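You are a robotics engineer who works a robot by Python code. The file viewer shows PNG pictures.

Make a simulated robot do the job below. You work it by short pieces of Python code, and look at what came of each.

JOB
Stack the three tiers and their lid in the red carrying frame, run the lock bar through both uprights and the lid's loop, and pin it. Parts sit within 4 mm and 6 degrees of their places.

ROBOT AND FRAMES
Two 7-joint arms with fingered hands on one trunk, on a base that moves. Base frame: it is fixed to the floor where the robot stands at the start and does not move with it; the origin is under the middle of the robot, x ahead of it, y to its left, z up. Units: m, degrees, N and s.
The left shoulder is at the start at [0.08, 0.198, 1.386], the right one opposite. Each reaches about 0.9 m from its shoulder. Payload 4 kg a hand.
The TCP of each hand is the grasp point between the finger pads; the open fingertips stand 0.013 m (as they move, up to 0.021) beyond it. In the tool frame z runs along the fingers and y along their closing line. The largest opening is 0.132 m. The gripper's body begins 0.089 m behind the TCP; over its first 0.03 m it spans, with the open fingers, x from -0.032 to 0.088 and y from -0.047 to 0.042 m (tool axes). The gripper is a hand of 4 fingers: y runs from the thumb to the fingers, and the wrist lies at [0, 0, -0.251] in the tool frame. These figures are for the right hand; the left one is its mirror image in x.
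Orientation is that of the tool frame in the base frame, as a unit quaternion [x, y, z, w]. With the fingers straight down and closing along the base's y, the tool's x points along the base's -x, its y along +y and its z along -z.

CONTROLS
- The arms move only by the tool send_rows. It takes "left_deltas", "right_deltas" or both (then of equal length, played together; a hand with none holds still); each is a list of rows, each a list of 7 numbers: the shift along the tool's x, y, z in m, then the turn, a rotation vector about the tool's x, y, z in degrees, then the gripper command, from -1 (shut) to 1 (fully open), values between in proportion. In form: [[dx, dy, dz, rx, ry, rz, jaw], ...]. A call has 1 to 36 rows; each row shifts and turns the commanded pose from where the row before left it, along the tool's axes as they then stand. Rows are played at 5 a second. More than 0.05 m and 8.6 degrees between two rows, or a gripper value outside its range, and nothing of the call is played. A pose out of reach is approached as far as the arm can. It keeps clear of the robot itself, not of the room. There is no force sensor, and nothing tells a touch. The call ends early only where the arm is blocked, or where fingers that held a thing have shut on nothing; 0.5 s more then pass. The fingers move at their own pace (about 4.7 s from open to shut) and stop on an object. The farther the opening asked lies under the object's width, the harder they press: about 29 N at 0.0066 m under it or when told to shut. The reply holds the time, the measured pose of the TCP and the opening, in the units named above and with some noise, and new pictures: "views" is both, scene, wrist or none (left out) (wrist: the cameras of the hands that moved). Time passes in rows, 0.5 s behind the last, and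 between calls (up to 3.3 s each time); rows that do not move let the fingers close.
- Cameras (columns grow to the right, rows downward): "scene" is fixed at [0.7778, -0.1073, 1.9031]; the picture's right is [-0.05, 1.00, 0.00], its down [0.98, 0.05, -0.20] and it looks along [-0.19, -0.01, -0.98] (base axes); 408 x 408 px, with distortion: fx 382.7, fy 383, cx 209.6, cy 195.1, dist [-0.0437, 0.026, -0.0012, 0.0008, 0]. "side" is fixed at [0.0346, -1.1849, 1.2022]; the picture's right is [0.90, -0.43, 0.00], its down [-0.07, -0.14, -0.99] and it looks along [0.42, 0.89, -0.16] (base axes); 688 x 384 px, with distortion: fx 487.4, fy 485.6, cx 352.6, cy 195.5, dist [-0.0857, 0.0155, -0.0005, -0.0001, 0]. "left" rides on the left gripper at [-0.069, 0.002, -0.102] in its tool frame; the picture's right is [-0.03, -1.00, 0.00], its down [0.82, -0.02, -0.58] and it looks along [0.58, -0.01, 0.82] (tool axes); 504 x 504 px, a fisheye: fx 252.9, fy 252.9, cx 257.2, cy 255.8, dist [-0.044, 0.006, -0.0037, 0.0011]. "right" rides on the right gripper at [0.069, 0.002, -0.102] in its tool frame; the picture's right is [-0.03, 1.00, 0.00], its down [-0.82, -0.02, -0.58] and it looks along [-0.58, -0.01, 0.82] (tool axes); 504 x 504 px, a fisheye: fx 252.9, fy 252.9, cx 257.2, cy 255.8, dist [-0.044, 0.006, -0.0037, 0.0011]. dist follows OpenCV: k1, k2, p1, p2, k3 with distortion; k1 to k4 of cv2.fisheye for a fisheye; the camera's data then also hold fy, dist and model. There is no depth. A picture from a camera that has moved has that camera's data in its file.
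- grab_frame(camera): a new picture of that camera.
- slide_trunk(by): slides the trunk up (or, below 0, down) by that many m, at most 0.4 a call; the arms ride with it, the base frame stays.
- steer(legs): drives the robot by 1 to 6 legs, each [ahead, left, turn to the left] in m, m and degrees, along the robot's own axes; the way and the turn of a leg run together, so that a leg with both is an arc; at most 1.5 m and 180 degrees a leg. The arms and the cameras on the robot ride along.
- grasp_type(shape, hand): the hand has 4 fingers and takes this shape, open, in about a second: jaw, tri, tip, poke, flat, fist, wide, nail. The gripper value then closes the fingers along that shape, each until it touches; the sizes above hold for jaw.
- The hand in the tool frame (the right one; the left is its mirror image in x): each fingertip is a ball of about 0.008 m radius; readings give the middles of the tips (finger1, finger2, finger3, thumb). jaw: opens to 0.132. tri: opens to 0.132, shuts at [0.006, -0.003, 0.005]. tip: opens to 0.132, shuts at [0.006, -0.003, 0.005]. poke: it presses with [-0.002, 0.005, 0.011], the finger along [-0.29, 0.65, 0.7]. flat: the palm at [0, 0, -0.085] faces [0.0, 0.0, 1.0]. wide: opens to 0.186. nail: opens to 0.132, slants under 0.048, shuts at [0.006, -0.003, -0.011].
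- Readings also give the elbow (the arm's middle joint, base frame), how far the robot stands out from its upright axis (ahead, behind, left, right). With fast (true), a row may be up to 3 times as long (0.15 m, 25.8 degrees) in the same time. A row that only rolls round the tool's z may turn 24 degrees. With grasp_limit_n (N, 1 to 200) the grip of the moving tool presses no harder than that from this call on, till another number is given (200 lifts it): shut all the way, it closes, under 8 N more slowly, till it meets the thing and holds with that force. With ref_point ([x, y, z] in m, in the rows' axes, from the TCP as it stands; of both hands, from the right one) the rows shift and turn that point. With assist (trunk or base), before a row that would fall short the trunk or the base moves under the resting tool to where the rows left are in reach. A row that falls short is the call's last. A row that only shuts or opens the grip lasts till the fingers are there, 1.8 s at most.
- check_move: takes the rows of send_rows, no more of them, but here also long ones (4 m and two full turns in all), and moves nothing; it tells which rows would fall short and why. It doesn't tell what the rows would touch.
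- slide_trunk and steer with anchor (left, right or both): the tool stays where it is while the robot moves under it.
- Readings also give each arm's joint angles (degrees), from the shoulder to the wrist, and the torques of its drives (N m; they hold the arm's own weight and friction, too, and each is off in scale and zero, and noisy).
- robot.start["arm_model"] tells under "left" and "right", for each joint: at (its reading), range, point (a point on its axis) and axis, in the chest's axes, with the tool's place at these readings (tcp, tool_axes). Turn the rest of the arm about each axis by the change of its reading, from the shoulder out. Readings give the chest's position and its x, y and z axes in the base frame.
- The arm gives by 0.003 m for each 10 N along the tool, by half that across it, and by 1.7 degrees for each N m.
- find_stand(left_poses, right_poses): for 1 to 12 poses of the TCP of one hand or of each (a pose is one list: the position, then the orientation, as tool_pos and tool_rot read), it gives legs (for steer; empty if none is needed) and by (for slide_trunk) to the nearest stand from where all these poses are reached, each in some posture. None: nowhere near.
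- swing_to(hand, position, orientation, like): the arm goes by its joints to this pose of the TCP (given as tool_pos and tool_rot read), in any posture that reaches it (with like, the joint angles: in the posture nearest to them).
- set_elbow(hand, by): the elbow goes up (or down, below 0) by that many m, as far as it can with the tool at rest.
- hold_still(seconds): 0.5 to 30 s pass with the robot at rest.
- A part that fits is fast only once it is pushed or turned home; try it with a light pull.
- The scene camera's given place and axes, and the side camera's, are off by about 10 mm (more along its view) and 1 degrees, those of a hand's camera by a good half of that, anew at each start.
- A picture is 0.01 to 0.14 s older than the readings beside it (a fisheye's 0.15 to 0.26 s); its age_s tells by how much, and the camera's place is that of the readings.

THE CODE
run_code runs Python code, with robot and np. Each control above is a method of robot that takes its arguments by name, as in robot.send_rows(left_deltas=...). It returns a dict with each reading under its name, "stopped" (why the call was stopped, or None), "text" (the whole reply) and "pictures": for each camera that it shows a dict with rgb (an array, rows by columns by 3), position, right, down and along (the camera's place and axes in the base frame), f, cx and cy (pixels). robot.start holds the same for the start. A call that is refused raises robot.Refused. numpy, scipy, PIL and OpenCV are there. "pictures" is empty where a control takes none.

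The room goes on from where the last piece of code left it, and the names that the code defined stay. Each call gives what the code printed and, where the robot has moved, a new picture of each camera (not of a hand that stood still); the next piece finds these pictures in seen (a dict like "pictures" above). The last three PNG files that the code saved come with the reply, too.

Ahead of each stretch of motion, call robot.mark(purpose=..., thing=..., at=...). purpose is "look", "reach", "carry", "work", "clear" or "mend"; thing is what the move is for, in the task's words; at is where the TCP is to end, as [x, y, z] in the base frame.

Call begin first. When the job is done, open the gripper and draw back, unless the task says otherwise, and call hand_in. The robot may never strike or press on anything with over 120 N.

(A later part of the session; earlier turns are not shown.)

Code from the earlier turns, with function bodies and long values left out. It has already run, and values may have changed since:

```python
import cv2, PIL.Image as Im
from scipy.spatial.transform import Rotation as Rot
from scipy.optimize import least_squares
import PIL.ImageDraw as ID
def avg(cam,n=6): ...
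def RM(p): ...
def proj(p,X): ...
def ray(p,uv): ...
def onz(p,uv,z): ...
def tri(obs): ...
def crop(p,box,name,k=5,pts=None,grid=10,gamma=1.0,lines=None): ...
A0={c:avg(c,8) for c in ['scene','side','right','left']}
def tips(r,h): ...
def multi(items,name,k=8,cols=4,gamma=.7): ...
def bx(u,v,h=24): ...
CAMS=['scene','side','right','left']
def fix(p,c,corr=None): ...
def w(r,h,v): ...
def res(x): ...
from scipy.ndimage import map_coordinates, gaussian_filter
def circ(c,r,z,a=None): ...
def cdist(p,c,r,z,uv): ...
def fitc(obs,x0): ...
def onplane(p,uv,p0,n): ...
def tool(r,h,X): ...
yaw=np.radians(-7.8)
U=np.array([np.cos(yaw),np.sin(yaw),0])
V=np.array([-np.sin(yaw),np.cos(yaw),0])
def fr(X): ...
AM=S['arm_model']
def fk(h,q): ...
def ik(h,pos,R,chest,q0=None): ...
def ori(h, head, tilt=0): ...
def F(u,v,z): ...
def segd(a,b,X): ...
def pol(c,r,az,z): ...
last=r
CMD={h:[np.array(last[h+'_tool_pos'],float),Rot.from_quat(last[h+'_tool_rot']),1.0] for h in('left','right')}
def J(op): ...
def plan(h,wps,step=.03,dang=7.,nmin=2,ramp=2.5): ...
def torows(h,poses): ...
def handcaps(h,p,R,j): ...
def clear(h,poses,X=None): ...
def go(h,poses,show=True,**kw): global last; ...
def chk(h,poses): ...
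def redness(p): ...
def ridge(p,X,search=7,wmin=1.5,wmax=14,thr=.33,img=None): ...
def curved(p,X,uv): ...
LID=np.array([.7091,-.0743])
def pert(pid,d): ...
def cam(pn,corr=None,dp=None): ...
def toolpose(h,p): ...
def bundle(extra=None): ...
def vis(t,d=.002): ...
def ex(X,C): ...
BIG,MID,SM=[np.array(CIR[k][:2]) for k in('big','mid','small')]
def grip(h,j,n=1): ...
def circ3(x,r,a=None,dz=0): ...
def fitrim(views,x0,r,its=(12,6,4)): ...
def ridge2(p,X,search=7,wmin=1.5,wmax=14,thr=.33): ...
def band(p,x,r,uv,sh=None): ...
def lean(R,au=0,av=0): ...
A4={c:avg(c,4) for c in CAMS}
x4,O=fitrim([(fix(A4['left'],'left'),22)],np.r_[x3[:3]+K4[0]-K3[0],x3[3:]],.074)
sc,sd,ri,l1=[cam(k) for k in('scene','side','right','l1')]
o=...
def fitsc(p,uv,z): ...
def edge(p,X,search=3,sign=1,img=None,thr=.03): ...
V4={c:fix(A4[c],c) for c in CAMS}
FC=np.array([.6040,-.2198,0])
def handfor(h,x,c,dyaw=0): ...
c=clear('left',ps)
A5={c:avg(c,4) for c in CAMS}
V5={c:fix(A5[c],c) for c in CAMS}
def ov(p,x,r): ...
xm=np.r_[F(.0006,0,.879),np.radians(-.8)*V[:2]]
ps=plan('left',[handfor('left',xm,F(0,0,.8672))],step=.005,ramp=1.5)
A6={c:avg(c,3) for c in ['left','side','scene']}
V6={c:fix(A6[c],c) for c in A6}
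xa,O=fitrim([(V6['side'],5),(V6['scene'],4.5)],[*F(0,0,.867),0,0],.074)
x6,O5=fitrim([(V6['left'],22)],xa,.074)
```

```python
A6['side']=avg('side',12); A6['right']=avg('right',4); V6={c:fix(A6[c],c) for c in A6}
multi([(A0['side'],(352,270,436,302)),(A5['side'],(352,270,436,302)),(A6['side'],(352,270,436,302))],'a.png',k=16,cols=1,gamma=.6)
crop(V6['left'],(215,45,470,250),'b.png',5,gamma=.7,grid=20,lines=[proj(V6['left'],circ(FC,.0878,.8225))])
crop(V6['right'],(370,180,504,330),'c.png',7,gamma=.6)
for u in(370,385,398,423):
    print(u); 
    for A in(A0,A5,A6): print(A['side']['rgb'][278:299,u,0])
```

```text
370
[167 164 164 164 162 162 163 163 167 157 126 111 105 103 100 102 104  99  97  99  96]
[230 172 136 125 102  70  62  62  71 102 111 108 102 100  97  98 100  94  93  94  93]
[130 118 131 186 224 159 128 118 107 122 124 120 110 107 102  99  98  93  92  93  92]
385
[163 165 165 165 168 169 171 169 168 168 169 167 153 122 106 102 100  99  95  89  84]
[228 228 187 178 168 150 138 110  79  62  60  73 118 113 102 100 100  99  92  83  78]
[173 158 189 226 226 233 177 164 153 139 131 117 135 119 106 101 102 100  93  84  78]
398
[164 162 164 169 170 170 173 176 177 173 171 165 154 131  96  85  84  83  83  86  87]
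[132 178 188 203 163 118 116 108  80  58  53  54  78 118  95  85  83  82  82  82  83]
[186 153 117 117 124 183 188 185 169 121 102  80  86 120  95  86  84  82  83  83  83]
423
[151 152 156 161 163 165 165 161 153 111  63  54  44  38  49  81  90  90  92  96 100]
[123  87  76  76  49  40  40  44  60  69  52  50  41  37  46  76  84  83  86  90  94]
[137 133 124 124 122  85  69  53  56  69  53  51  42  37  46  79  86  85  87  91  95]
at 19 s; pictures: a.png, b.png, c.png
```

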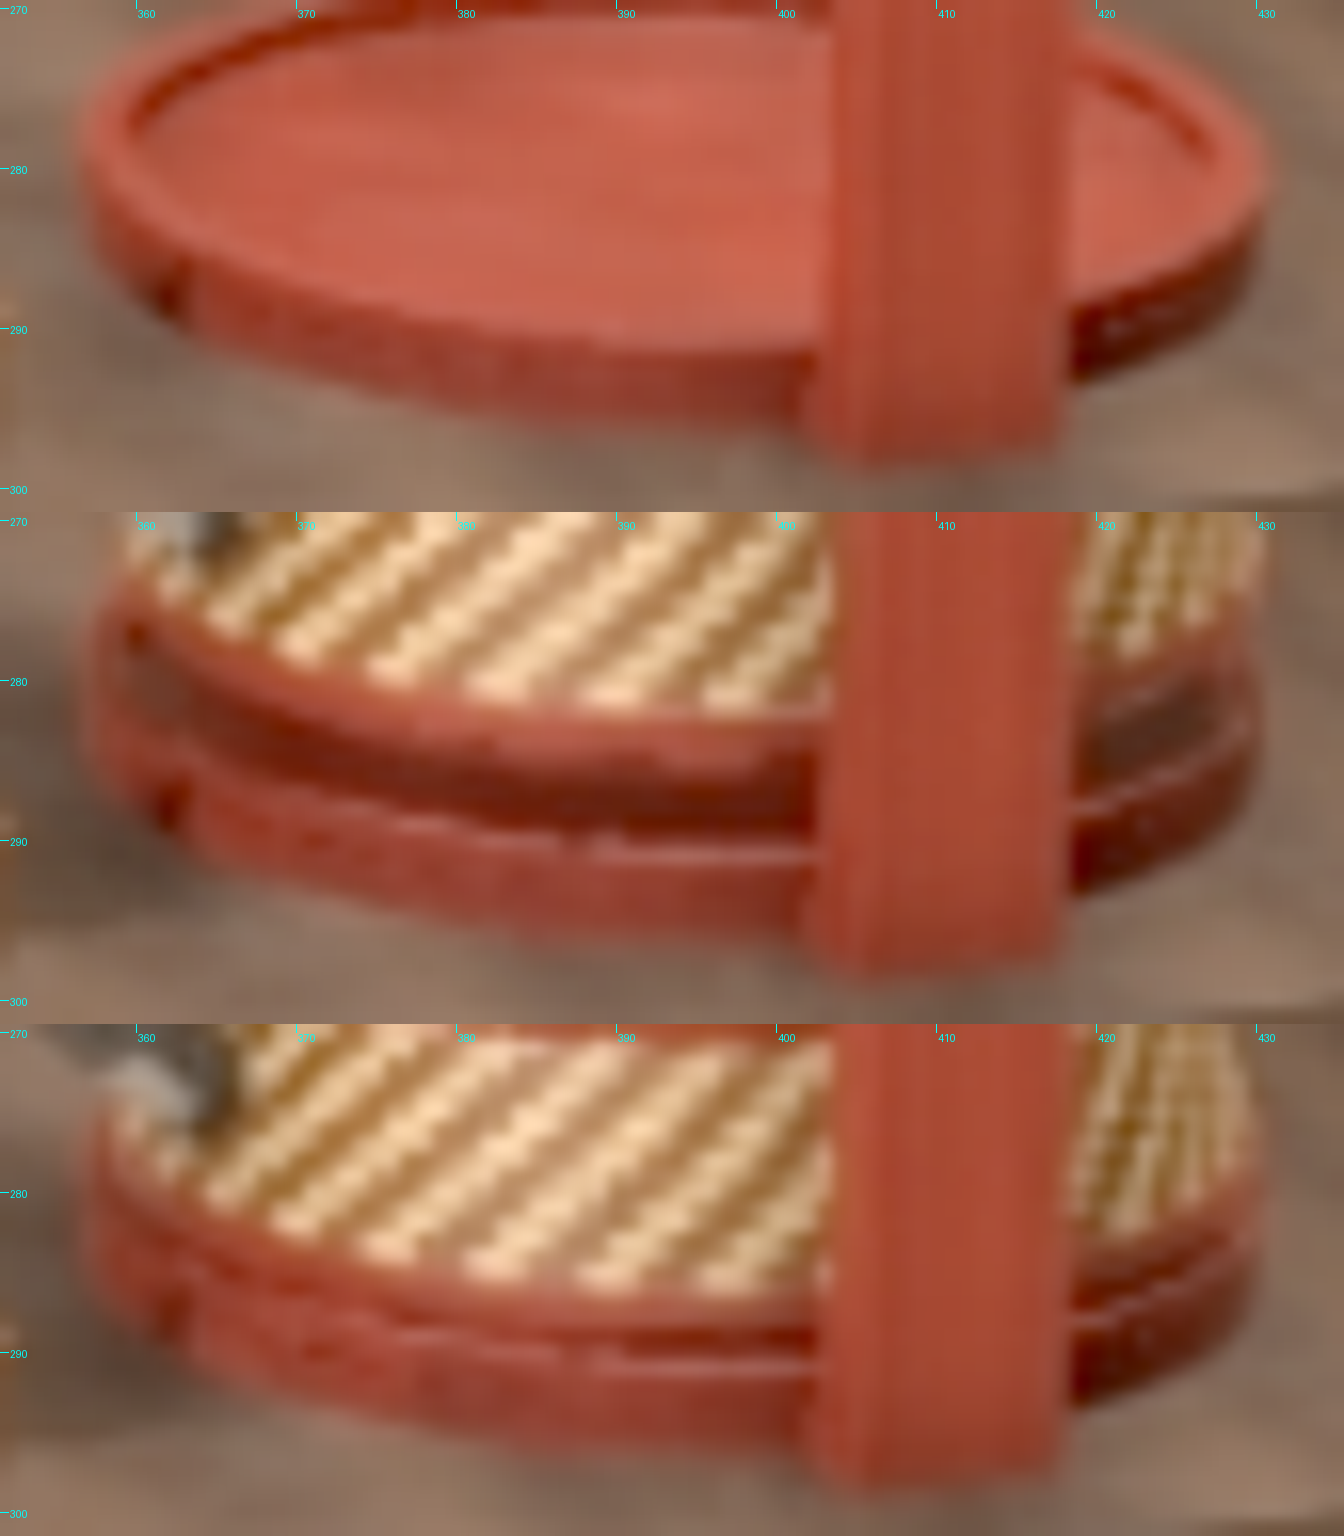

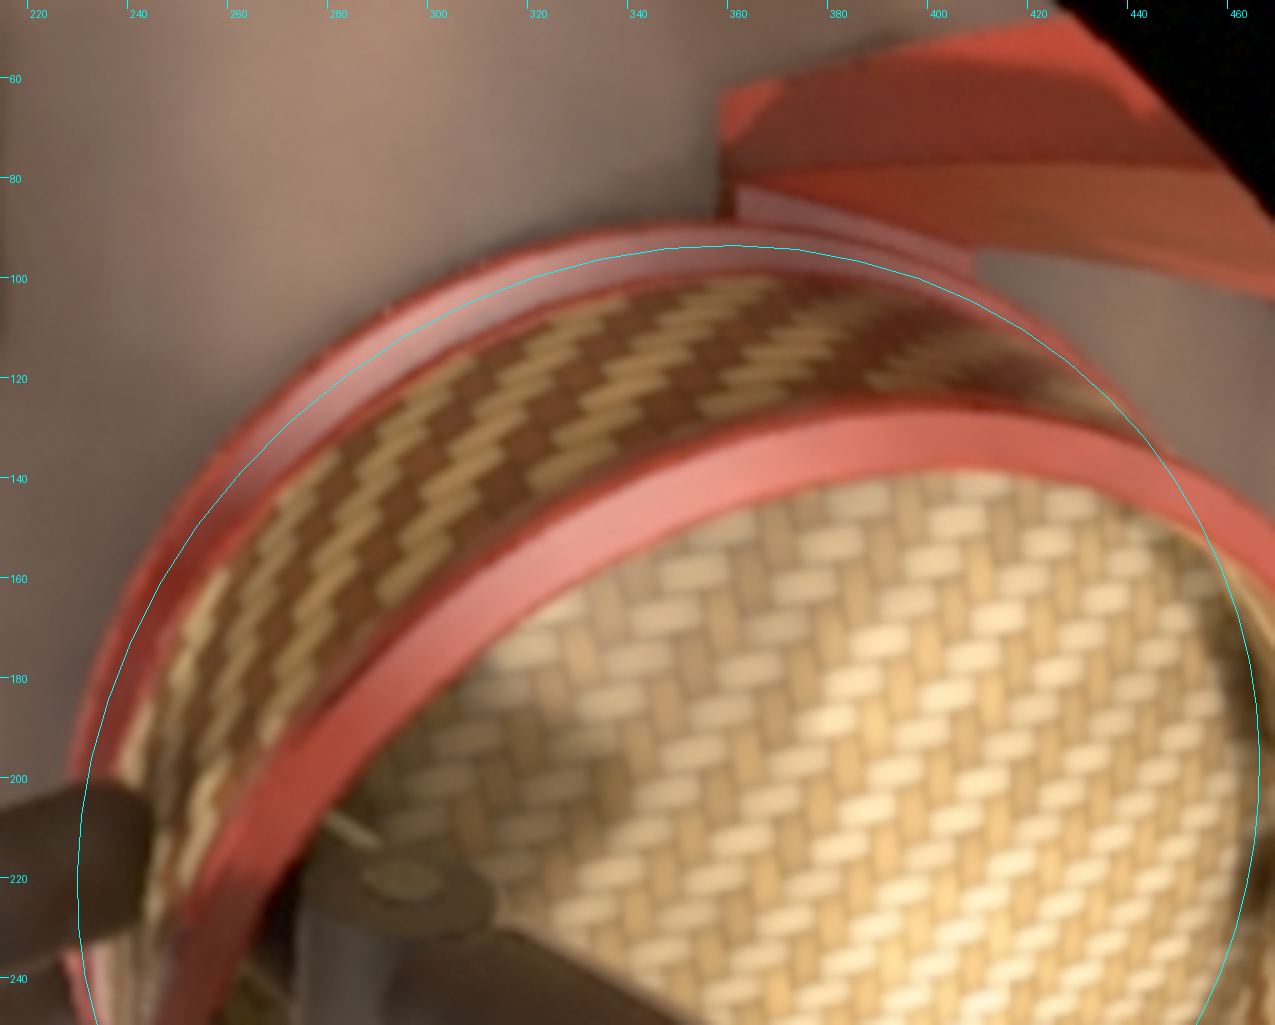

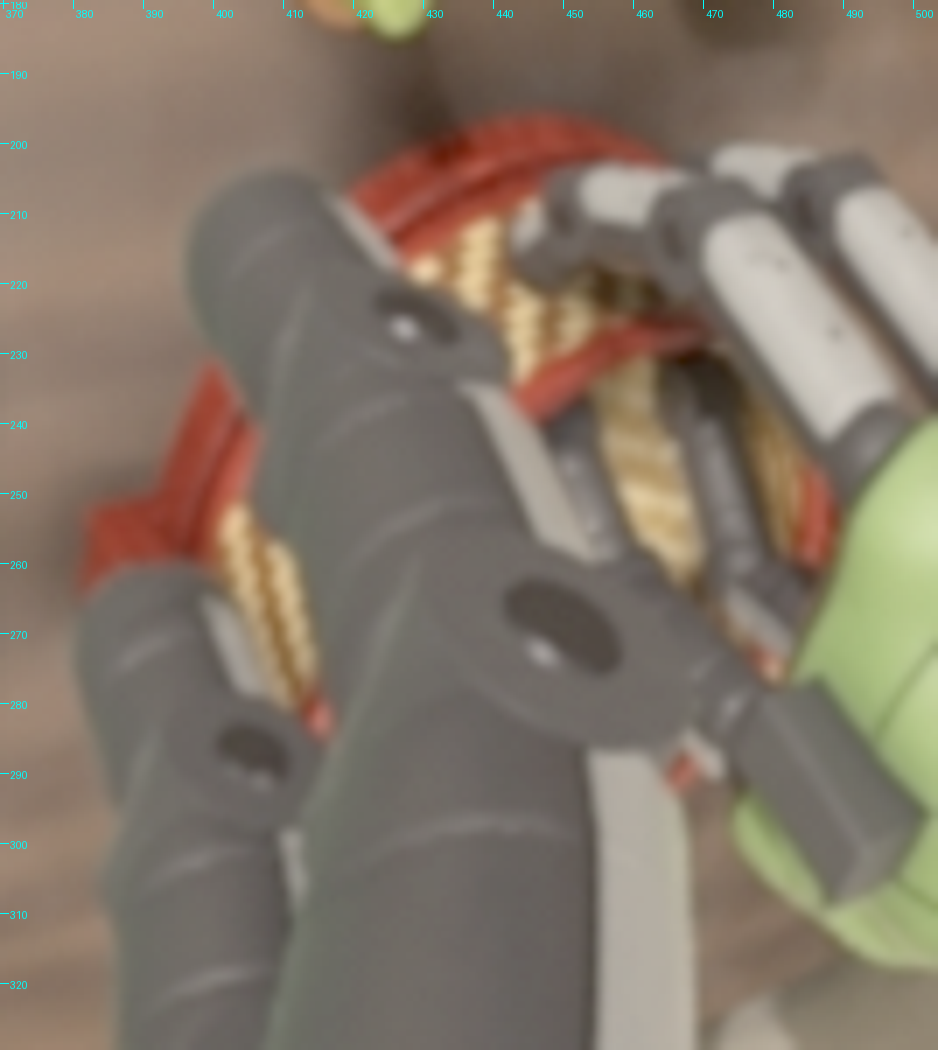

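```python
def unwrap(p,c,z,rr=(.07,.1),aa=(60,200),k=(30000,8),gamma=.7):
    a=np.radians(np.arange(aa[0],aa[1],1/k[1]))+yaw; r_=np.arange(rr[0],rr[1],1/k[0]*2)
    Rr,Aa=np.meshgrid(r_,a,indexing='ij'); X=np.stack([c[0]+Rr*np.cos(Aa),c[1]+Rr*np.sin(Aa),np.full(Rr.shape,z)],-1)
    q=proj(p,X.reshape(-1,3)).reshape(*Rr.shape,2).astype(np.float32)
    im=cv2.remap((255*(p['rgb']/255.)**gamma).astype(np.uint8),q[...,0],q[...,1],cv2.INTER_CUBIC); im=Im.fromarray(im); d=ID.Draw(im)
    for t in np.arange(rr[0],rr[1],.002):
        y=(t-rr[0])*k[0]/2
        for x in range(0,im.width,80): d.line([x,y,x+6,y],fill='cyan')
        d.text((8,y-5),'%d'%round(t*1000),fill='cyan')
    for t in range(aa[0],aa[1],10): d.text(((t-aa[0])*k[1],im.height-12),str(t),fill='yellow')
    return im
def vstack(ims,name):
    o=Im.new('RGB',(max(i.width for i in ims),sum(i.height for i in ims))); y=0
    for i in ims: o.paste(i,(0,y)); y+=i.height
    o.save(name)
vstack([unwrap(V6['left'],FC,.8225),unwrap(cam('l1'),FC,.8225,aa=(70,290),k=(30000,6))],'a.png'); print(fr(V6['left']['position']),fr(cam('l1')['position']))
```

```text
[[-0.0673  0.0756  0.957 ]] [[-0.0647  0.0884  1.088 ]]
at 19 s; pictures: a.png
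```

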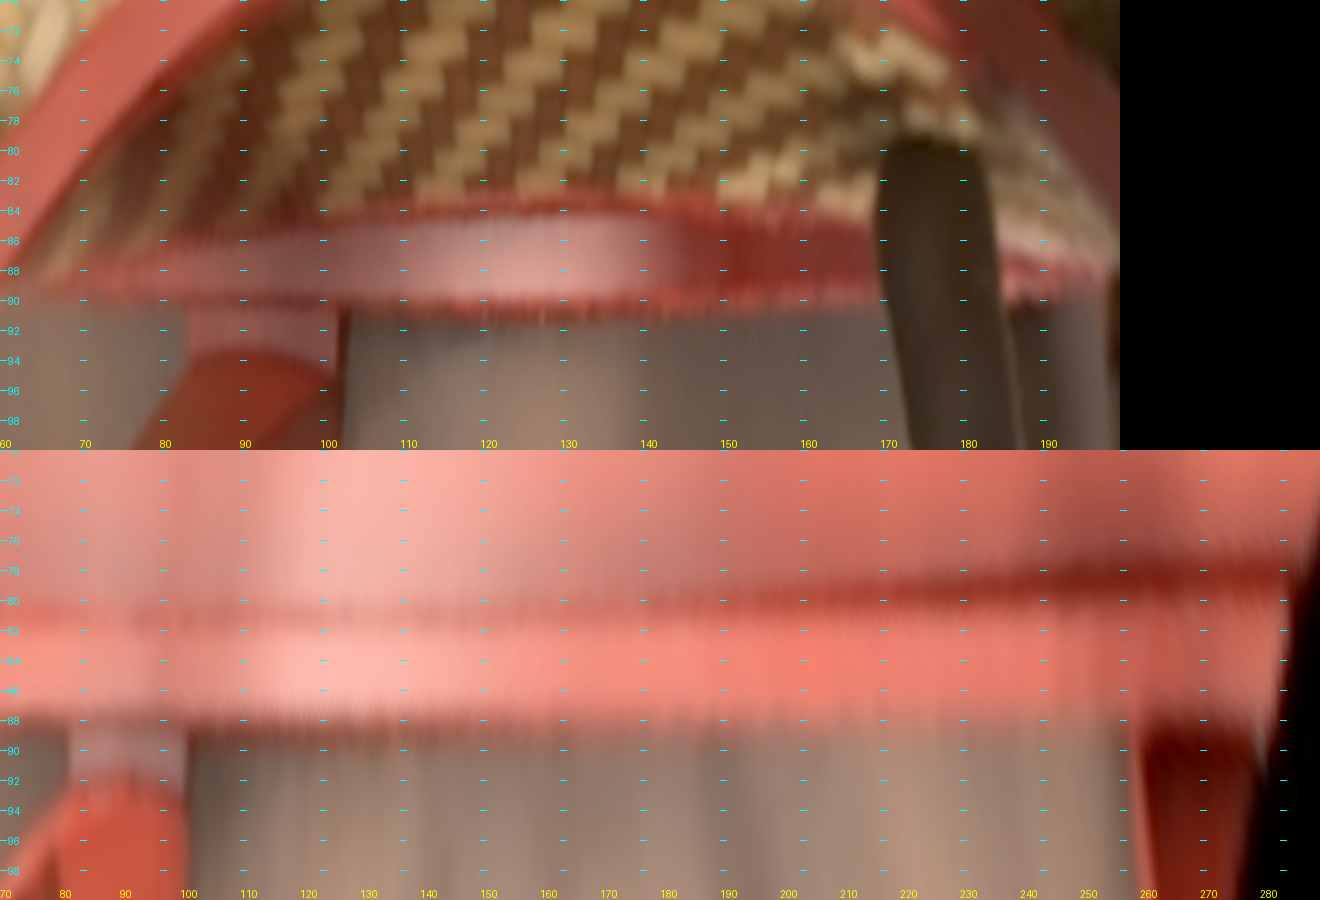

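```python
p0=CMD['left'][0]
ps=[(p0-.001*U+.0019*V,CMD['left'][1],-1.),(p0-.001*U+.0019*V-[0,0,.002],lean(CMD['left'][1],0,.4),-1.)]
go('left',ps)
A7={c:avg(c,6) for c in ['left','side']}; V7={c:fix(A7[c],c) for c in A7}
x7,O5=fitrim([(V7['left'],22)],x6,.074)
multi([(A6['side'],(352,250,436,302)),(A7['side'],(352,250,436,302))],'a.png',k=13,cols=1,gamma=.6)
unwrap(V7['left'],FC,.8225).save('b.png')
```

```text
left t 19.7 pos [0.5307, -0.2099, 0.8535] err mm [ 0.6 -0.6  0.5] deg [ 0.17 -0.48  0.09] open 0.0027 
 q [-34.4, -4.0, 28.4, 76.9, 135.2, 129.4, 2.4] tq [-0.15, 9.63, 10.88, 6.26, 0.06, 0.01, -0.13] chest [0.172, -0.0342, 1.3855] 
 tips [[-0.0175, 0.0069, 0.0041], [0.0181, 0.008, 0.0043], [0.0182, -0.0068, 0.0036], [-0.0184, -0.0071, 0.0044]]
rim [ 0.6038 -0.2181  0.866 ] frame [-0.0004  0.0017  0.866 ] tilt about U,V [0.24 0.61] rms 0.58 [85]
at 20 s; pictures: scene, side, a.png, b.png
```

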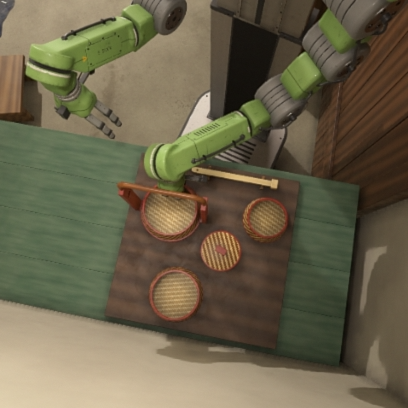

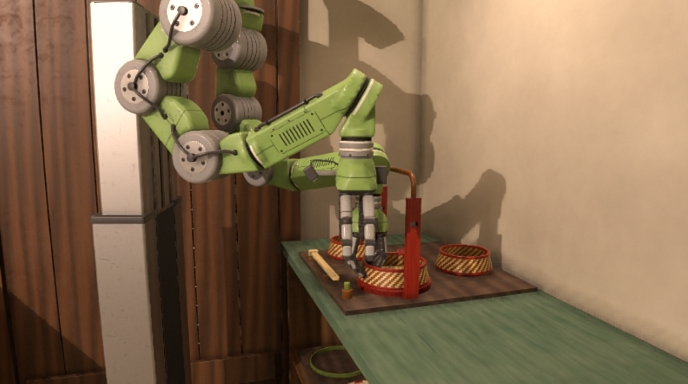

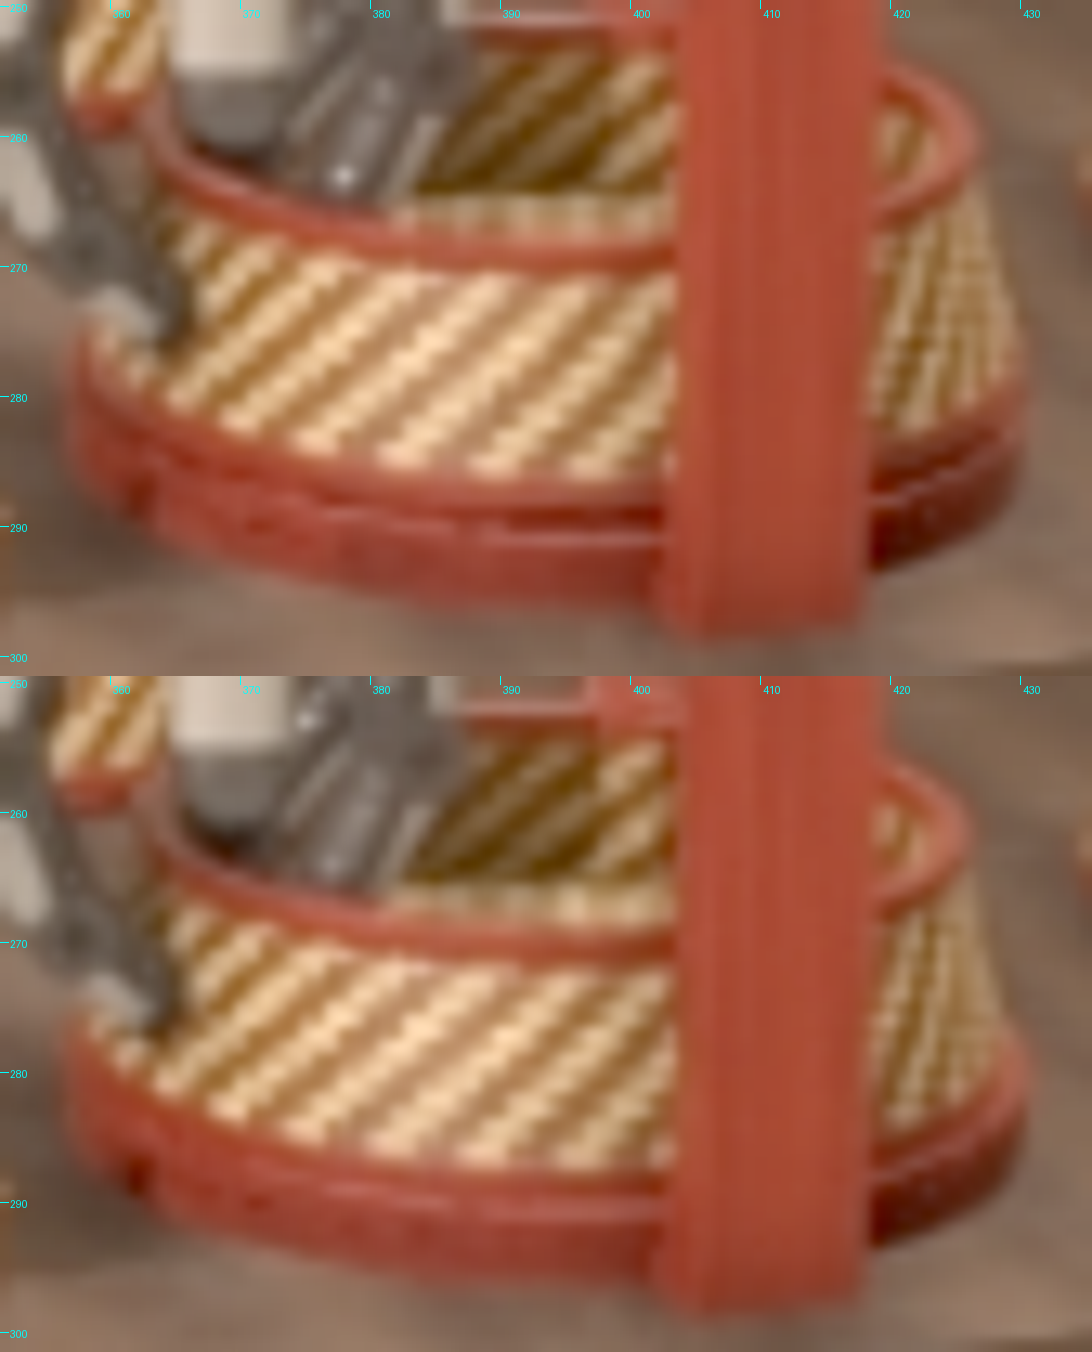

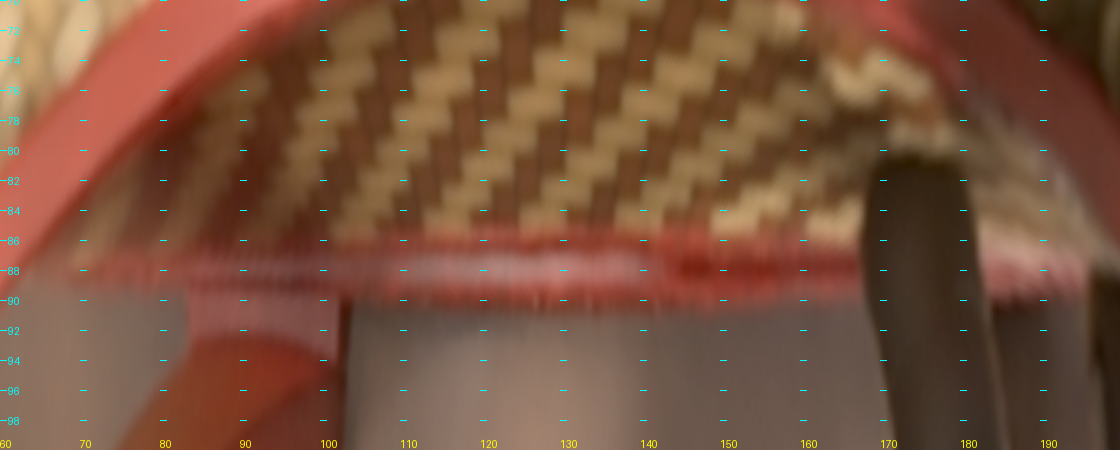

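```python
K7=list(CMD['left']); p0,R0,_=CMD['left']
RM_=ori('left',-140); gm=pol(MID,.064,130,.846)
op=[(p0,R0,J(.03))]
CMD['left'][2]=J(.03)
up=plan('left',[(p0+[0,0,.042],lean(R0,0,-1.5),None)],step=.02,ramp=1.5)
CMD['left']=list(up[-1])
ps=plan('left',[(F(-.112,.075,.925),ori('left',-100),None),(F(-.07,.17,.93),ori('left',-108),None),(F(.05,.19,.93),ori('left',-122),None),(gm+[0,0,.05],RM_,None)],step=.032)
CMD['left']=K7
c=clear('left',op+up+ps); print(c.round(3)); chk('left',op+up+ps); assert c.min()>.012
robot.mark(purpose='clear',thing='the largest tier',at=list(map(float,up[-1][0])))
go('left',op+up)
robot.mark(purpose='reach',thing='the middle tier',at=list(map(float,gm)))
go('left',ps)
A8={c:avg(c,4) for c in CAMS}; V8={c:fix(A8[c],c) for c in CAMS}; S8=last
xa,O=fitrim([(V8['side'],5),(V8['scene'],4.5)],[*F(0,0,.866),0,0],.074)
x8,O8=fitrim([(V8['left'],18)],[*MID,.8573,0,0],.0636)
crop(V8['left'],(0,120,260,380),'a.png',5,gamma=.7,grid=20)
```

```text
[0.016 0.022 0.031 0.033 0.042 0.046 0.043 0.046 0.043 0.035 0.033 0.03  0.026 0.031 0.039 0.052 0.065 0.08  0.09  0.102 0.109]
21 every row is in reach
left fingertips at the last pose, as now bent (base frame): [[0.804, -0.124, 0.893], [0.776, -0.146, 0.893], [0.786, -0.158, 0.893], [0.813, -0.135, 0.893]]
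left t 22.0 pos [0.5306, -0.2084, 0.8954] err mm [0.5 0.9 0.4] deg [-0.2  -0.26  0.1 ] open 0.0294 
 q [-34.9, -7.2, 35.5, 79.4, 128.0, 138.9, -3.6] tq [-0.79, 9.53, 11.18, 6.1, 0.07, -0.02, -0.11] chest [0.1719, -0.0342, 1.3854] 
 tips [[-0.0182, 0.0236, 0.0056], [0.0184, 0.0222, 0.0045], [0.0181, -0.0229, 0.0042], [-0.0174, -0.0235, 0.0047]]
left t 25.9 pos [0.7959, -0.1407, 0.8952] err mm [ 0.6  1.1 -0.8] deg [-0.18 -0.19  0.24] open 0.0297 
 q [-6.8, 27.1, 25.7, 41.5, 141.8, 115.1, -59.2] tq [-0.48, 16.15, 13.38, 6.53, 0.19, -0.17, -0.04] chest [0.175, -0.035, 1.3852] 
 tips [[-0.0182, 0.0236, 0.0056], [0.0184, 0.0222, 0.0045], [0.0181, -0.0229, 0.0042], [-0.0174, -0.0235, 0.0047]]
rim [ 0.6031 -0.2187  0.8664] frame [-0.0011  0.0009  0.8664] tilt about U,V [0.75 0.86] rms 0.31 [53, 34]
rim [ 0.7958 -0.2168  0.8449] frame [0.1896 0.029  0.8449] tilt about U,V [-3.47 -1.16] rms 2.43 [47]
at 26 s; pictures: scene, left, side, a.png
```

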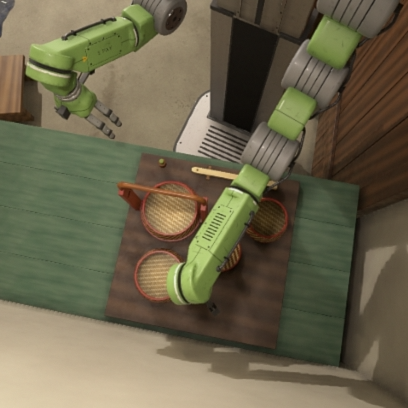

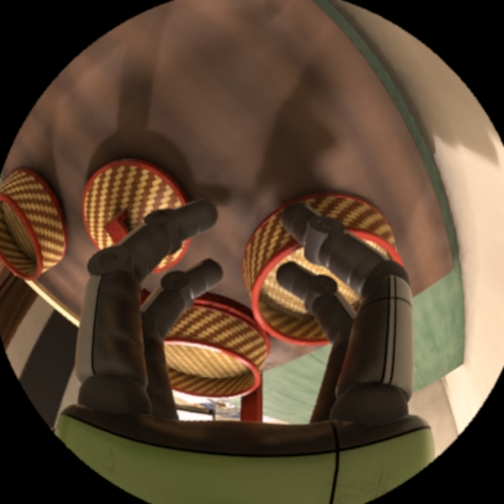

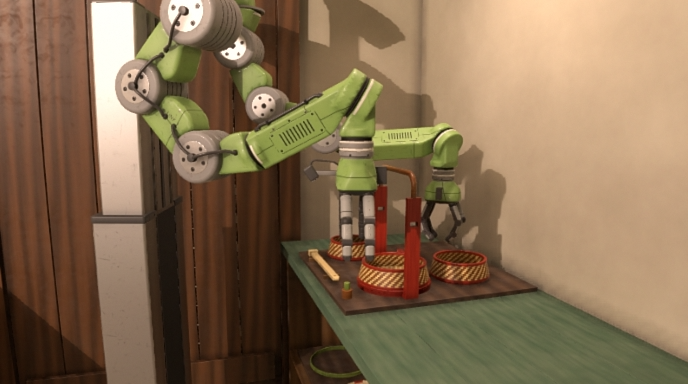

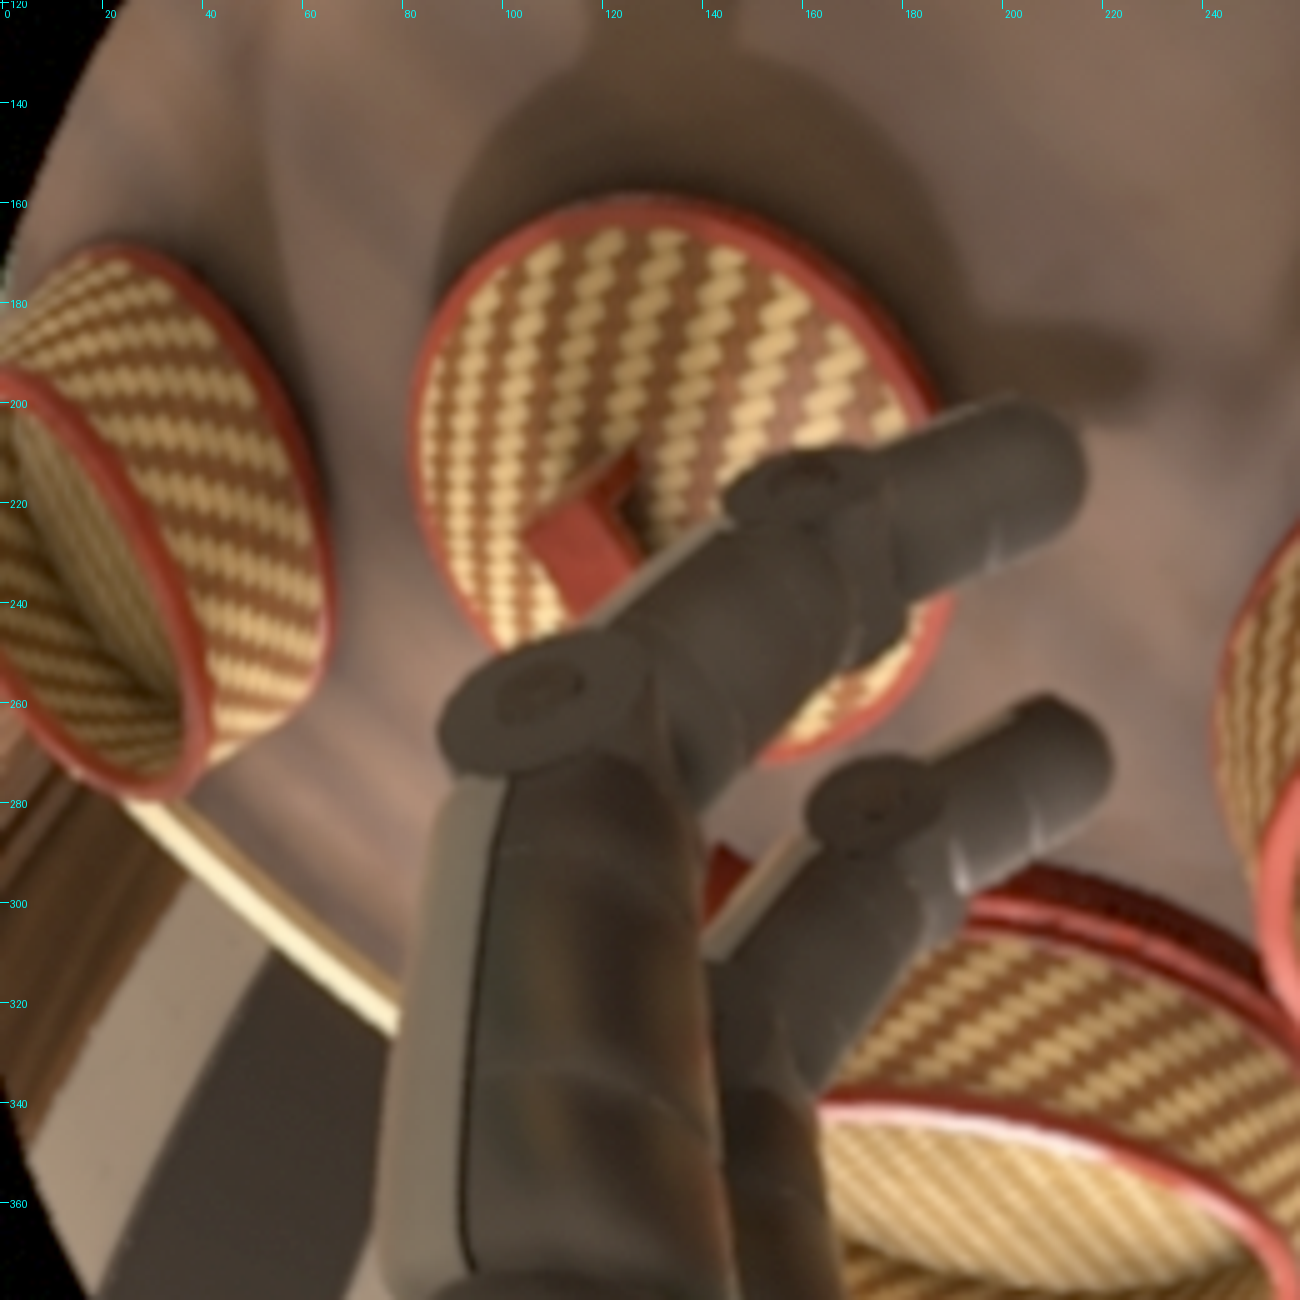

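```python
c0=onz(V8['scene'],[(159.5,275.5)],.8573)[0]; print(c0)
xa,O=fitrim([(V8['side'],5),(V8['scene'],4.5)],[*c0,0,0],.0636)
x8,O8=fitrim([(V8['left'],18),(V8['side'],5),(V8['scene'],4.5)],xa,.0636,its=(6,4))
x8l,_=fitrim([(V8['left'],18)],xa,.0636,its=(6,4))
print(fitrim([(V8['left'],14)],[*F(0,0,.866),0,0],.074,its=(5,4))[0])
def cl(p): return [proj(p,circ3(x8,.0636)),proj(p,circ(SM,.0533,.8573)),proj(p,circ(LID,.056,.821)),proj(p,circ(FC,.074,.866))]
multi([(V8['scene'],(110,150,300,340),None,cl(V8['scene'])),(A6['scene'],(110,150,300,340))],'a.png',k=4,cols=2)
crop(V8['left'],(0,130,440,420),'b.png',3,gamma=.7,grid=20,lines=cl(V8['left']))
crop(V8['side'],(340,150,510,310),'c.png',7,gamma=.7,lines=cl(V8['side']))
```

```text
[ 0.7875 -0.2337  0.8573]
rim [ 0.7864 -0.236   0.8578] frame [0.1829 0.0087 0.8578] tilt about U,V [-0.4   0.42] rms 0.23 [100, 16]
rim [ 0.7856 -0.2365  0.858 ] frame [0.1822 0.0081 0.858 ] tilt about U,V [-0.16  0.52] rms 0.92 [69, 100, 15]
rim [ 0.7856 -0.2362  0.858 ] frame [0.1821 0.0084 0.858 ] tilt about U,V [0.42 0.83] rms 1.24 [68]
rim [ 0.6009 -0.2215  0.8636] frame [-0.0028 -0.0021  0.8636] tilt about U,V [-0.58 -0.72] rms 0.81 [73]
[ 0.6009 -0.2215  0.8636 -0.0117 -0.011 ]
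at 26 s; pictures: a.png, b.png, c.png
```

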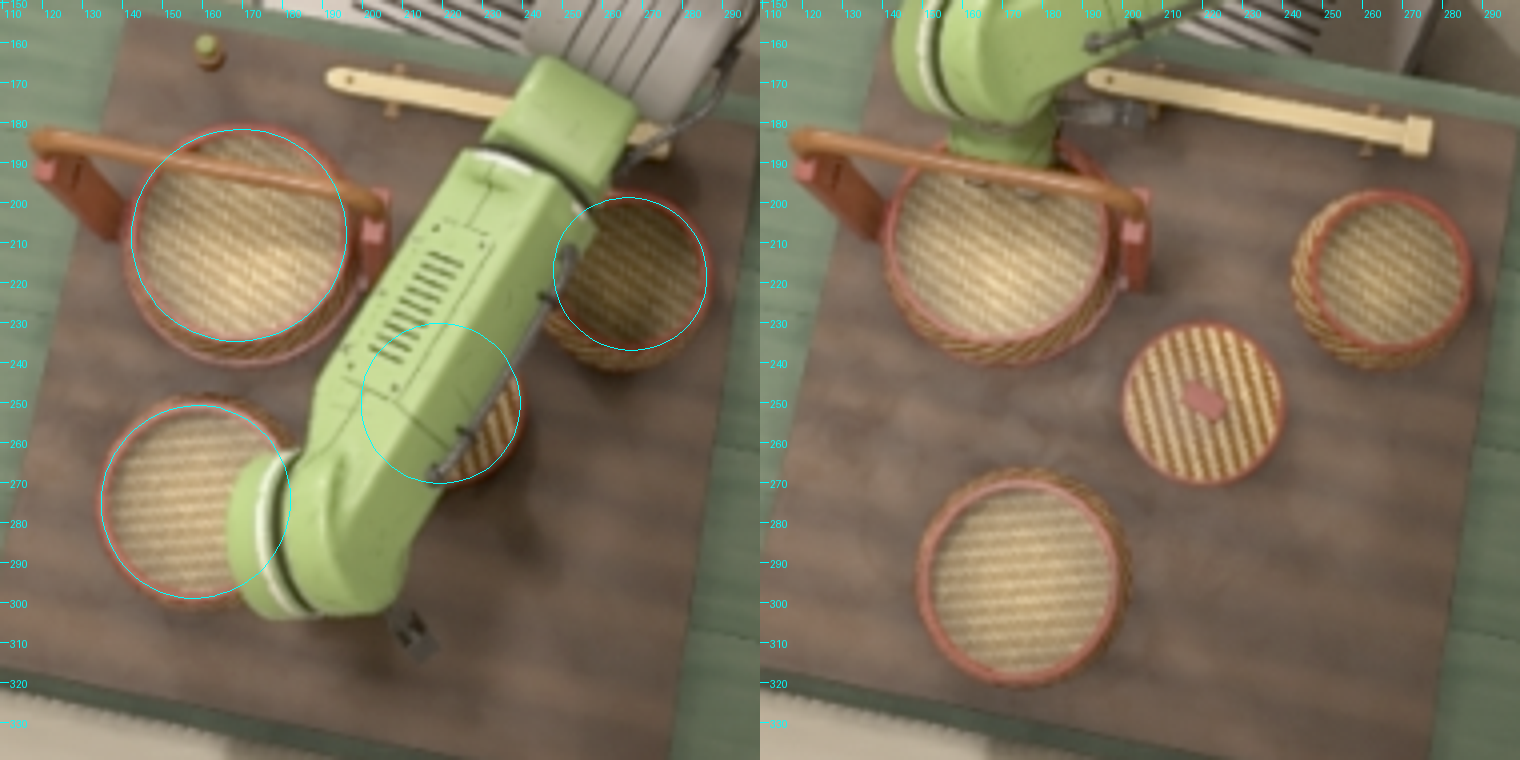

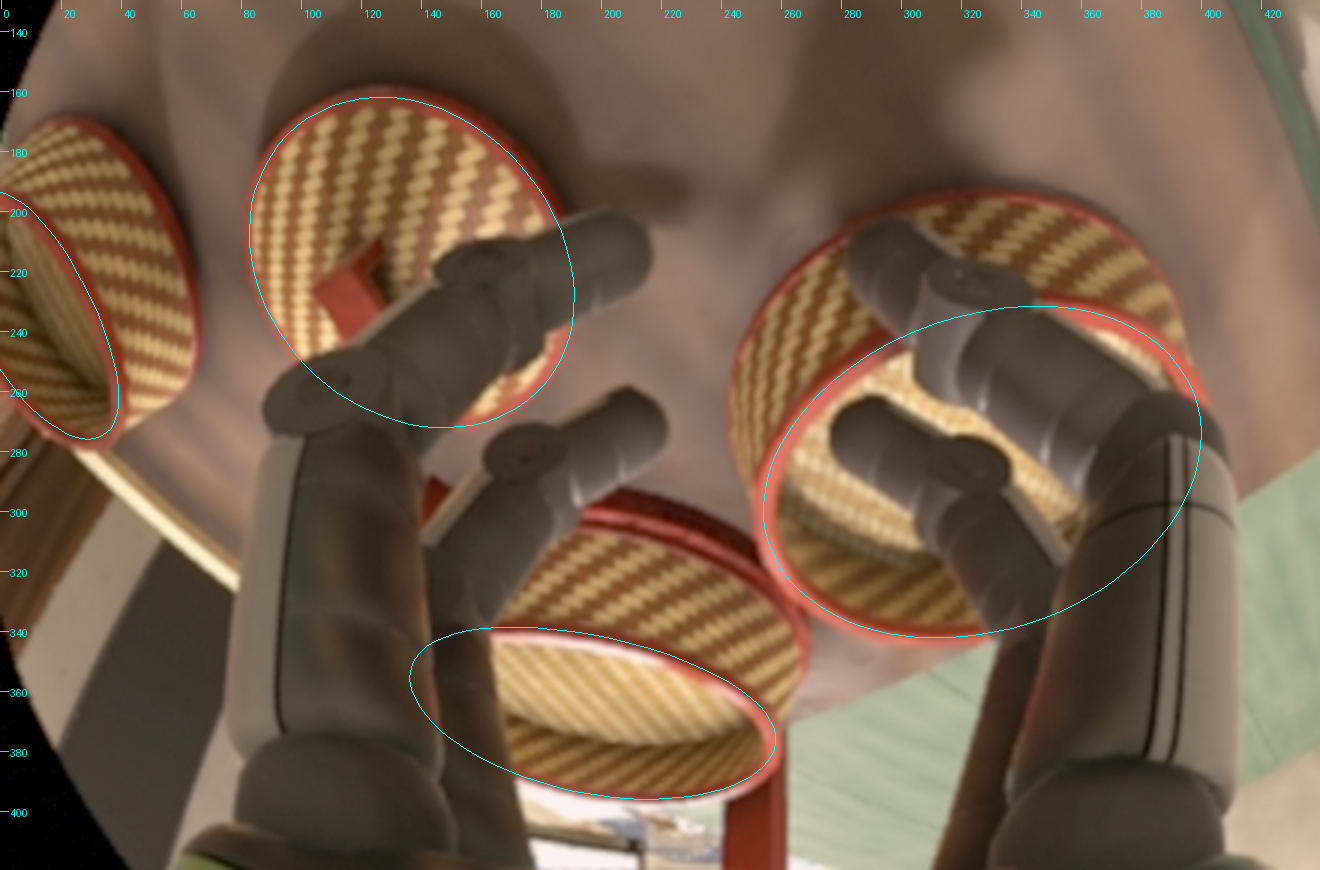

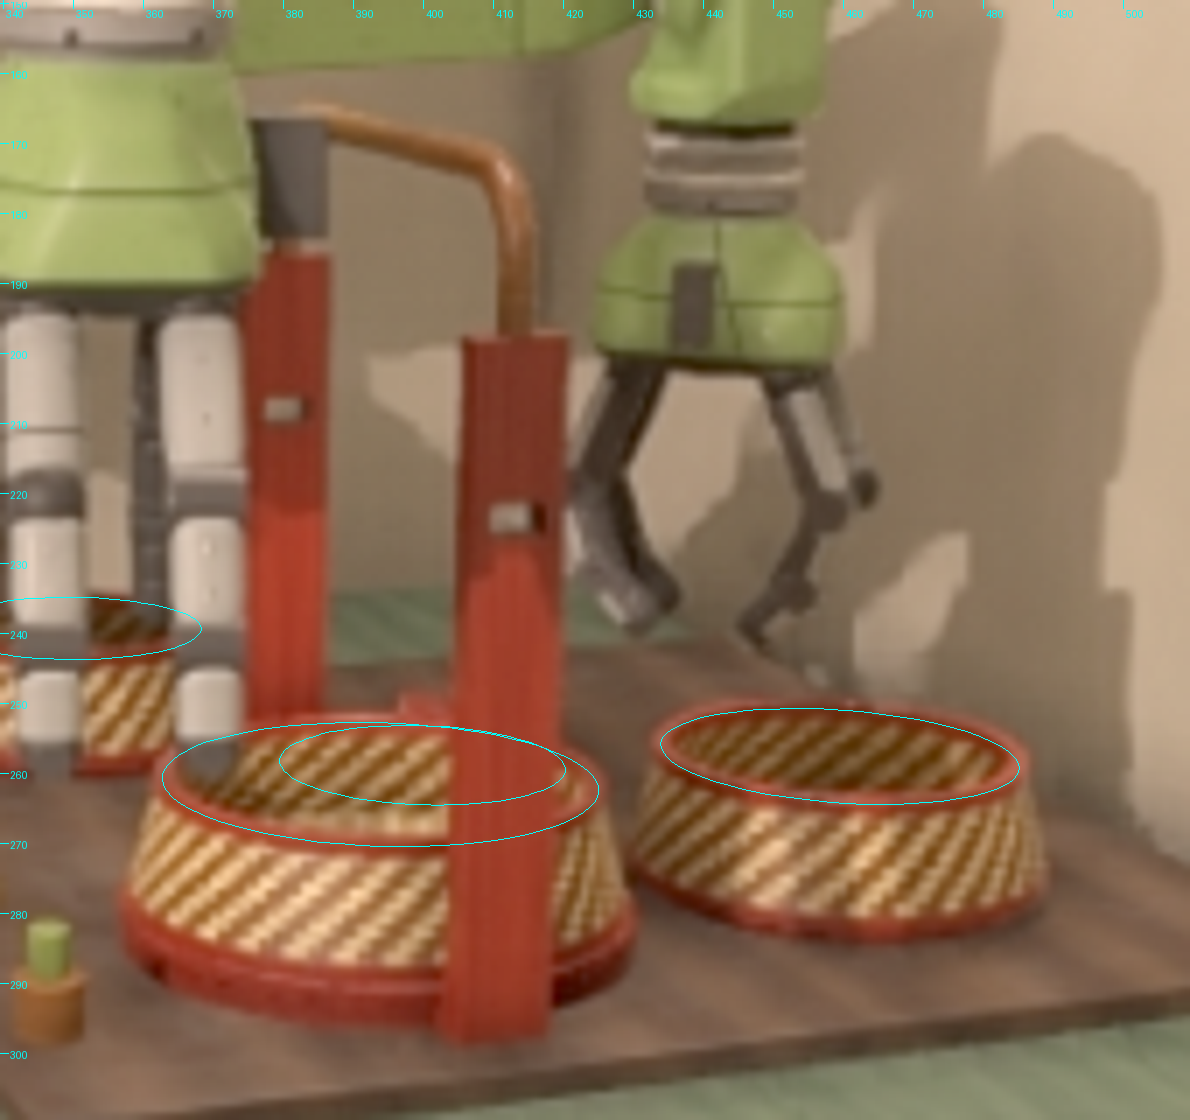

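```python
MID=np.array([.786,-.2363])
hp=[F(0,s*(.078+.02*np.cos(a)),1.066+.02*np.sin(a)) for s in(1,-1) for a in np.linspace(0,np.pi/2,8)]
FRAME=np.array([F(u,s*v,z) for s in(1,-1) for v in(.092,.104) for u in(-.017,0,.017) for z in np.arange(.81,1.036,.0075)]+[F(0,s*.098,z) for s in(1,-1) for z in np.arange(1.036,1.067,.005)]+hp+[F(0,v,1.086) for v in np.arange(-.078,.08,.004)])
def chest(r): return np.array(r['chest position']),np.array(r['chest axes']).T
def armclear(h,q,ch):
    Jt=fk(h,q)[2]@ch[1].T+ch[0]; return min(segd(Jt[4],Jt[5],FRAME),segd(Jt[3],Jt[4],FRAME))
def ik2(h,pos,R,ch,q0,k=.55):
    lo,hi=np.array(AM[h]['range']).T; pl=ch[1].T@(np.array(pos)-ch[0]); Rl=ch[1].T@R.as_matrix()
    def f(q):
        p,Rq,_=fk(h,q); return np.r_[(p-pl)*1000,Rot.from_matrix(Rq@Rl.T).as_rotvec()*300,(q[2]-k*q[3])*.05]
    s=least_squares(f,q0,bounds=(lo,hi)); return s.x,np.linalg.norm(s.fun[:6])
ch=chest(last); q=last['left_joint angles']; print('now',armclear('left',q,ch), fk('left',q)[0]@ch[1].T+ch[0])
def rimori(az,ln):
    a=np.radians(az); return Rot.from_rotvec(np.radians(ln)*np.array([-np.sin(a),np.cos(a),0]))*ori('left',az+90)
for dz in(0,.04):
  for az in(100,85,75,65):
    for ln in(0,5):
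        c2=(ch[0]+[0,0,dz],ch[1]); qq,e=ik2('left',pol(MID,.064,az,.848),rimori(az,ln),c2,q); print(dz,az,ln,qq.round(0),round(e,1),round(armclear('left',qq,c2),3))
```

```text
now 0.09459618191618334 [ 0.7956 -0.14    0.8976]
0 100 0 [-11.  31.  19.  35. 148. 103. -79.] 0.0 0.058
0 100 5 [ -9.  26.  22.  40. 152. 102. -81.] 0.0 0.064
0 85 0 [-10.  37.  16.  29. 150.  99. -93.] 0.0 0.07
0 85 5 [ -8.  33.  18.  33. 154.  99. -96.] 0.0 0.077
0 75 0 [ -10.   42.   13.   24.  152.   94. -102.] 0.0 0.079
0 75 5 [  -7.   39.   15.   27.  156.   95. -105.] 0.0 0.086
0 65 0 [  -9.   51.    8.   14.  155.   86. -109.] 0.0 0.096
0 65 5 [  -7.   49.    9.   16.  160.   88. -113.] 0.0 0.103
0.04 100 0 [-11.  37.  14.  25. 154.  90. -74.] 0.0 0.076
0.04 100 5 [ -9.  30.  17.  32. 157.  90. -76.] 0.0 0.075
0.04 85 0 [-10.  48.   7.  13. 157.  81. -86.] 0.0 0.098
0.04 85 5 [ -8.  40.  12.  22. 160.  85. -91.] 0.0 0.094
0.04 75 0 [-10.  60. -11.  18. 158.  78. -96.] 3.1 0.106
0.04 75 5 [ -7.  56.  -3.  13. 164.  76. -99.] 0.2 0.116
0.04 65 0 [  -9.   60.  -12.   19.  158.   78. -106.] 10.7 0.109
0.04 65 5 [  -7.   60.  -12.   19.  164.   77. -110.] 9.7 0.118
at 26 s; pictures: none, as the robot has not moved
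```

```python
gm=pol(MID,.064,73,.847); RM_=rimori(73,2)
ps=plan('left',[(gm+[0,0,.04],RM_,None)],step=.02,dang=8.2)
chk('left',ps+[(gm+[0,0,.02],RM_,ps[-1][2]),(gm,RM_,ps[-1][2])])
robot.mark(purpose='reach',thing='the middle tier',at=list(map(float,gm)))
go('left',ps); print(armclear('left',last['left_joint angles'],chest(last)))
A9={c:avg(c,3) for c in ['left','side']}; V9={c:fix(A9[c],c) for c in A9}; S9=last
x9,_=fitrim([(V9['left'],18)],[*MID,.8573,0,0],.0636,its=(6,4))
x9,_=fitrim([(V9['side'],5)],[*MID,.8573,0,0],.0636,its=(6,4))
```

```text
11 every row is in reach
left fingertips at the last pose, as now bent (base frame): [[0.829, -0.158, 0.843], [0.794, -0.148, 0.842], [0.781, -0.191, 0.844], [0.815, -0.202, 0.844]]
left t 27.9 pos [0.8042, -0.1731, 0.8871] err mm [-0.5  2.   0.1] deg [ 0.08 -0.42  0.32] open 0.0297 
 q [-8.6, 34.8, 22.2, 31.1, 148.3, 105.5, -109.7] tq [-0.12, 17.37, 13.4, 6.43, 0.24, -0.09, -0.07] chest [0.1751, -0.0351, 1.3852] 
 tips [[-0.0182, 0.0236, 0.0056], [0.0184, 0.0222, 0.0045], [0.0181, -0.0229, 0.0042], [-0.0174, -0.0235, 0.0047]]
0.09121689995552895
rim [ 0.781  -0.2375  0.8578] frame [0.1777 0.0065 0.8578] tilt about U,V [1.07 0.27] rms 0.89 [93]
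rim [ 0.805  -0.2116  0.8493] frame [0.198  0.0354 0.8493] tilt about U,V [-0.    0.28] rms 0.2 [107]
at 28 s; pictures: scene, left, side
```

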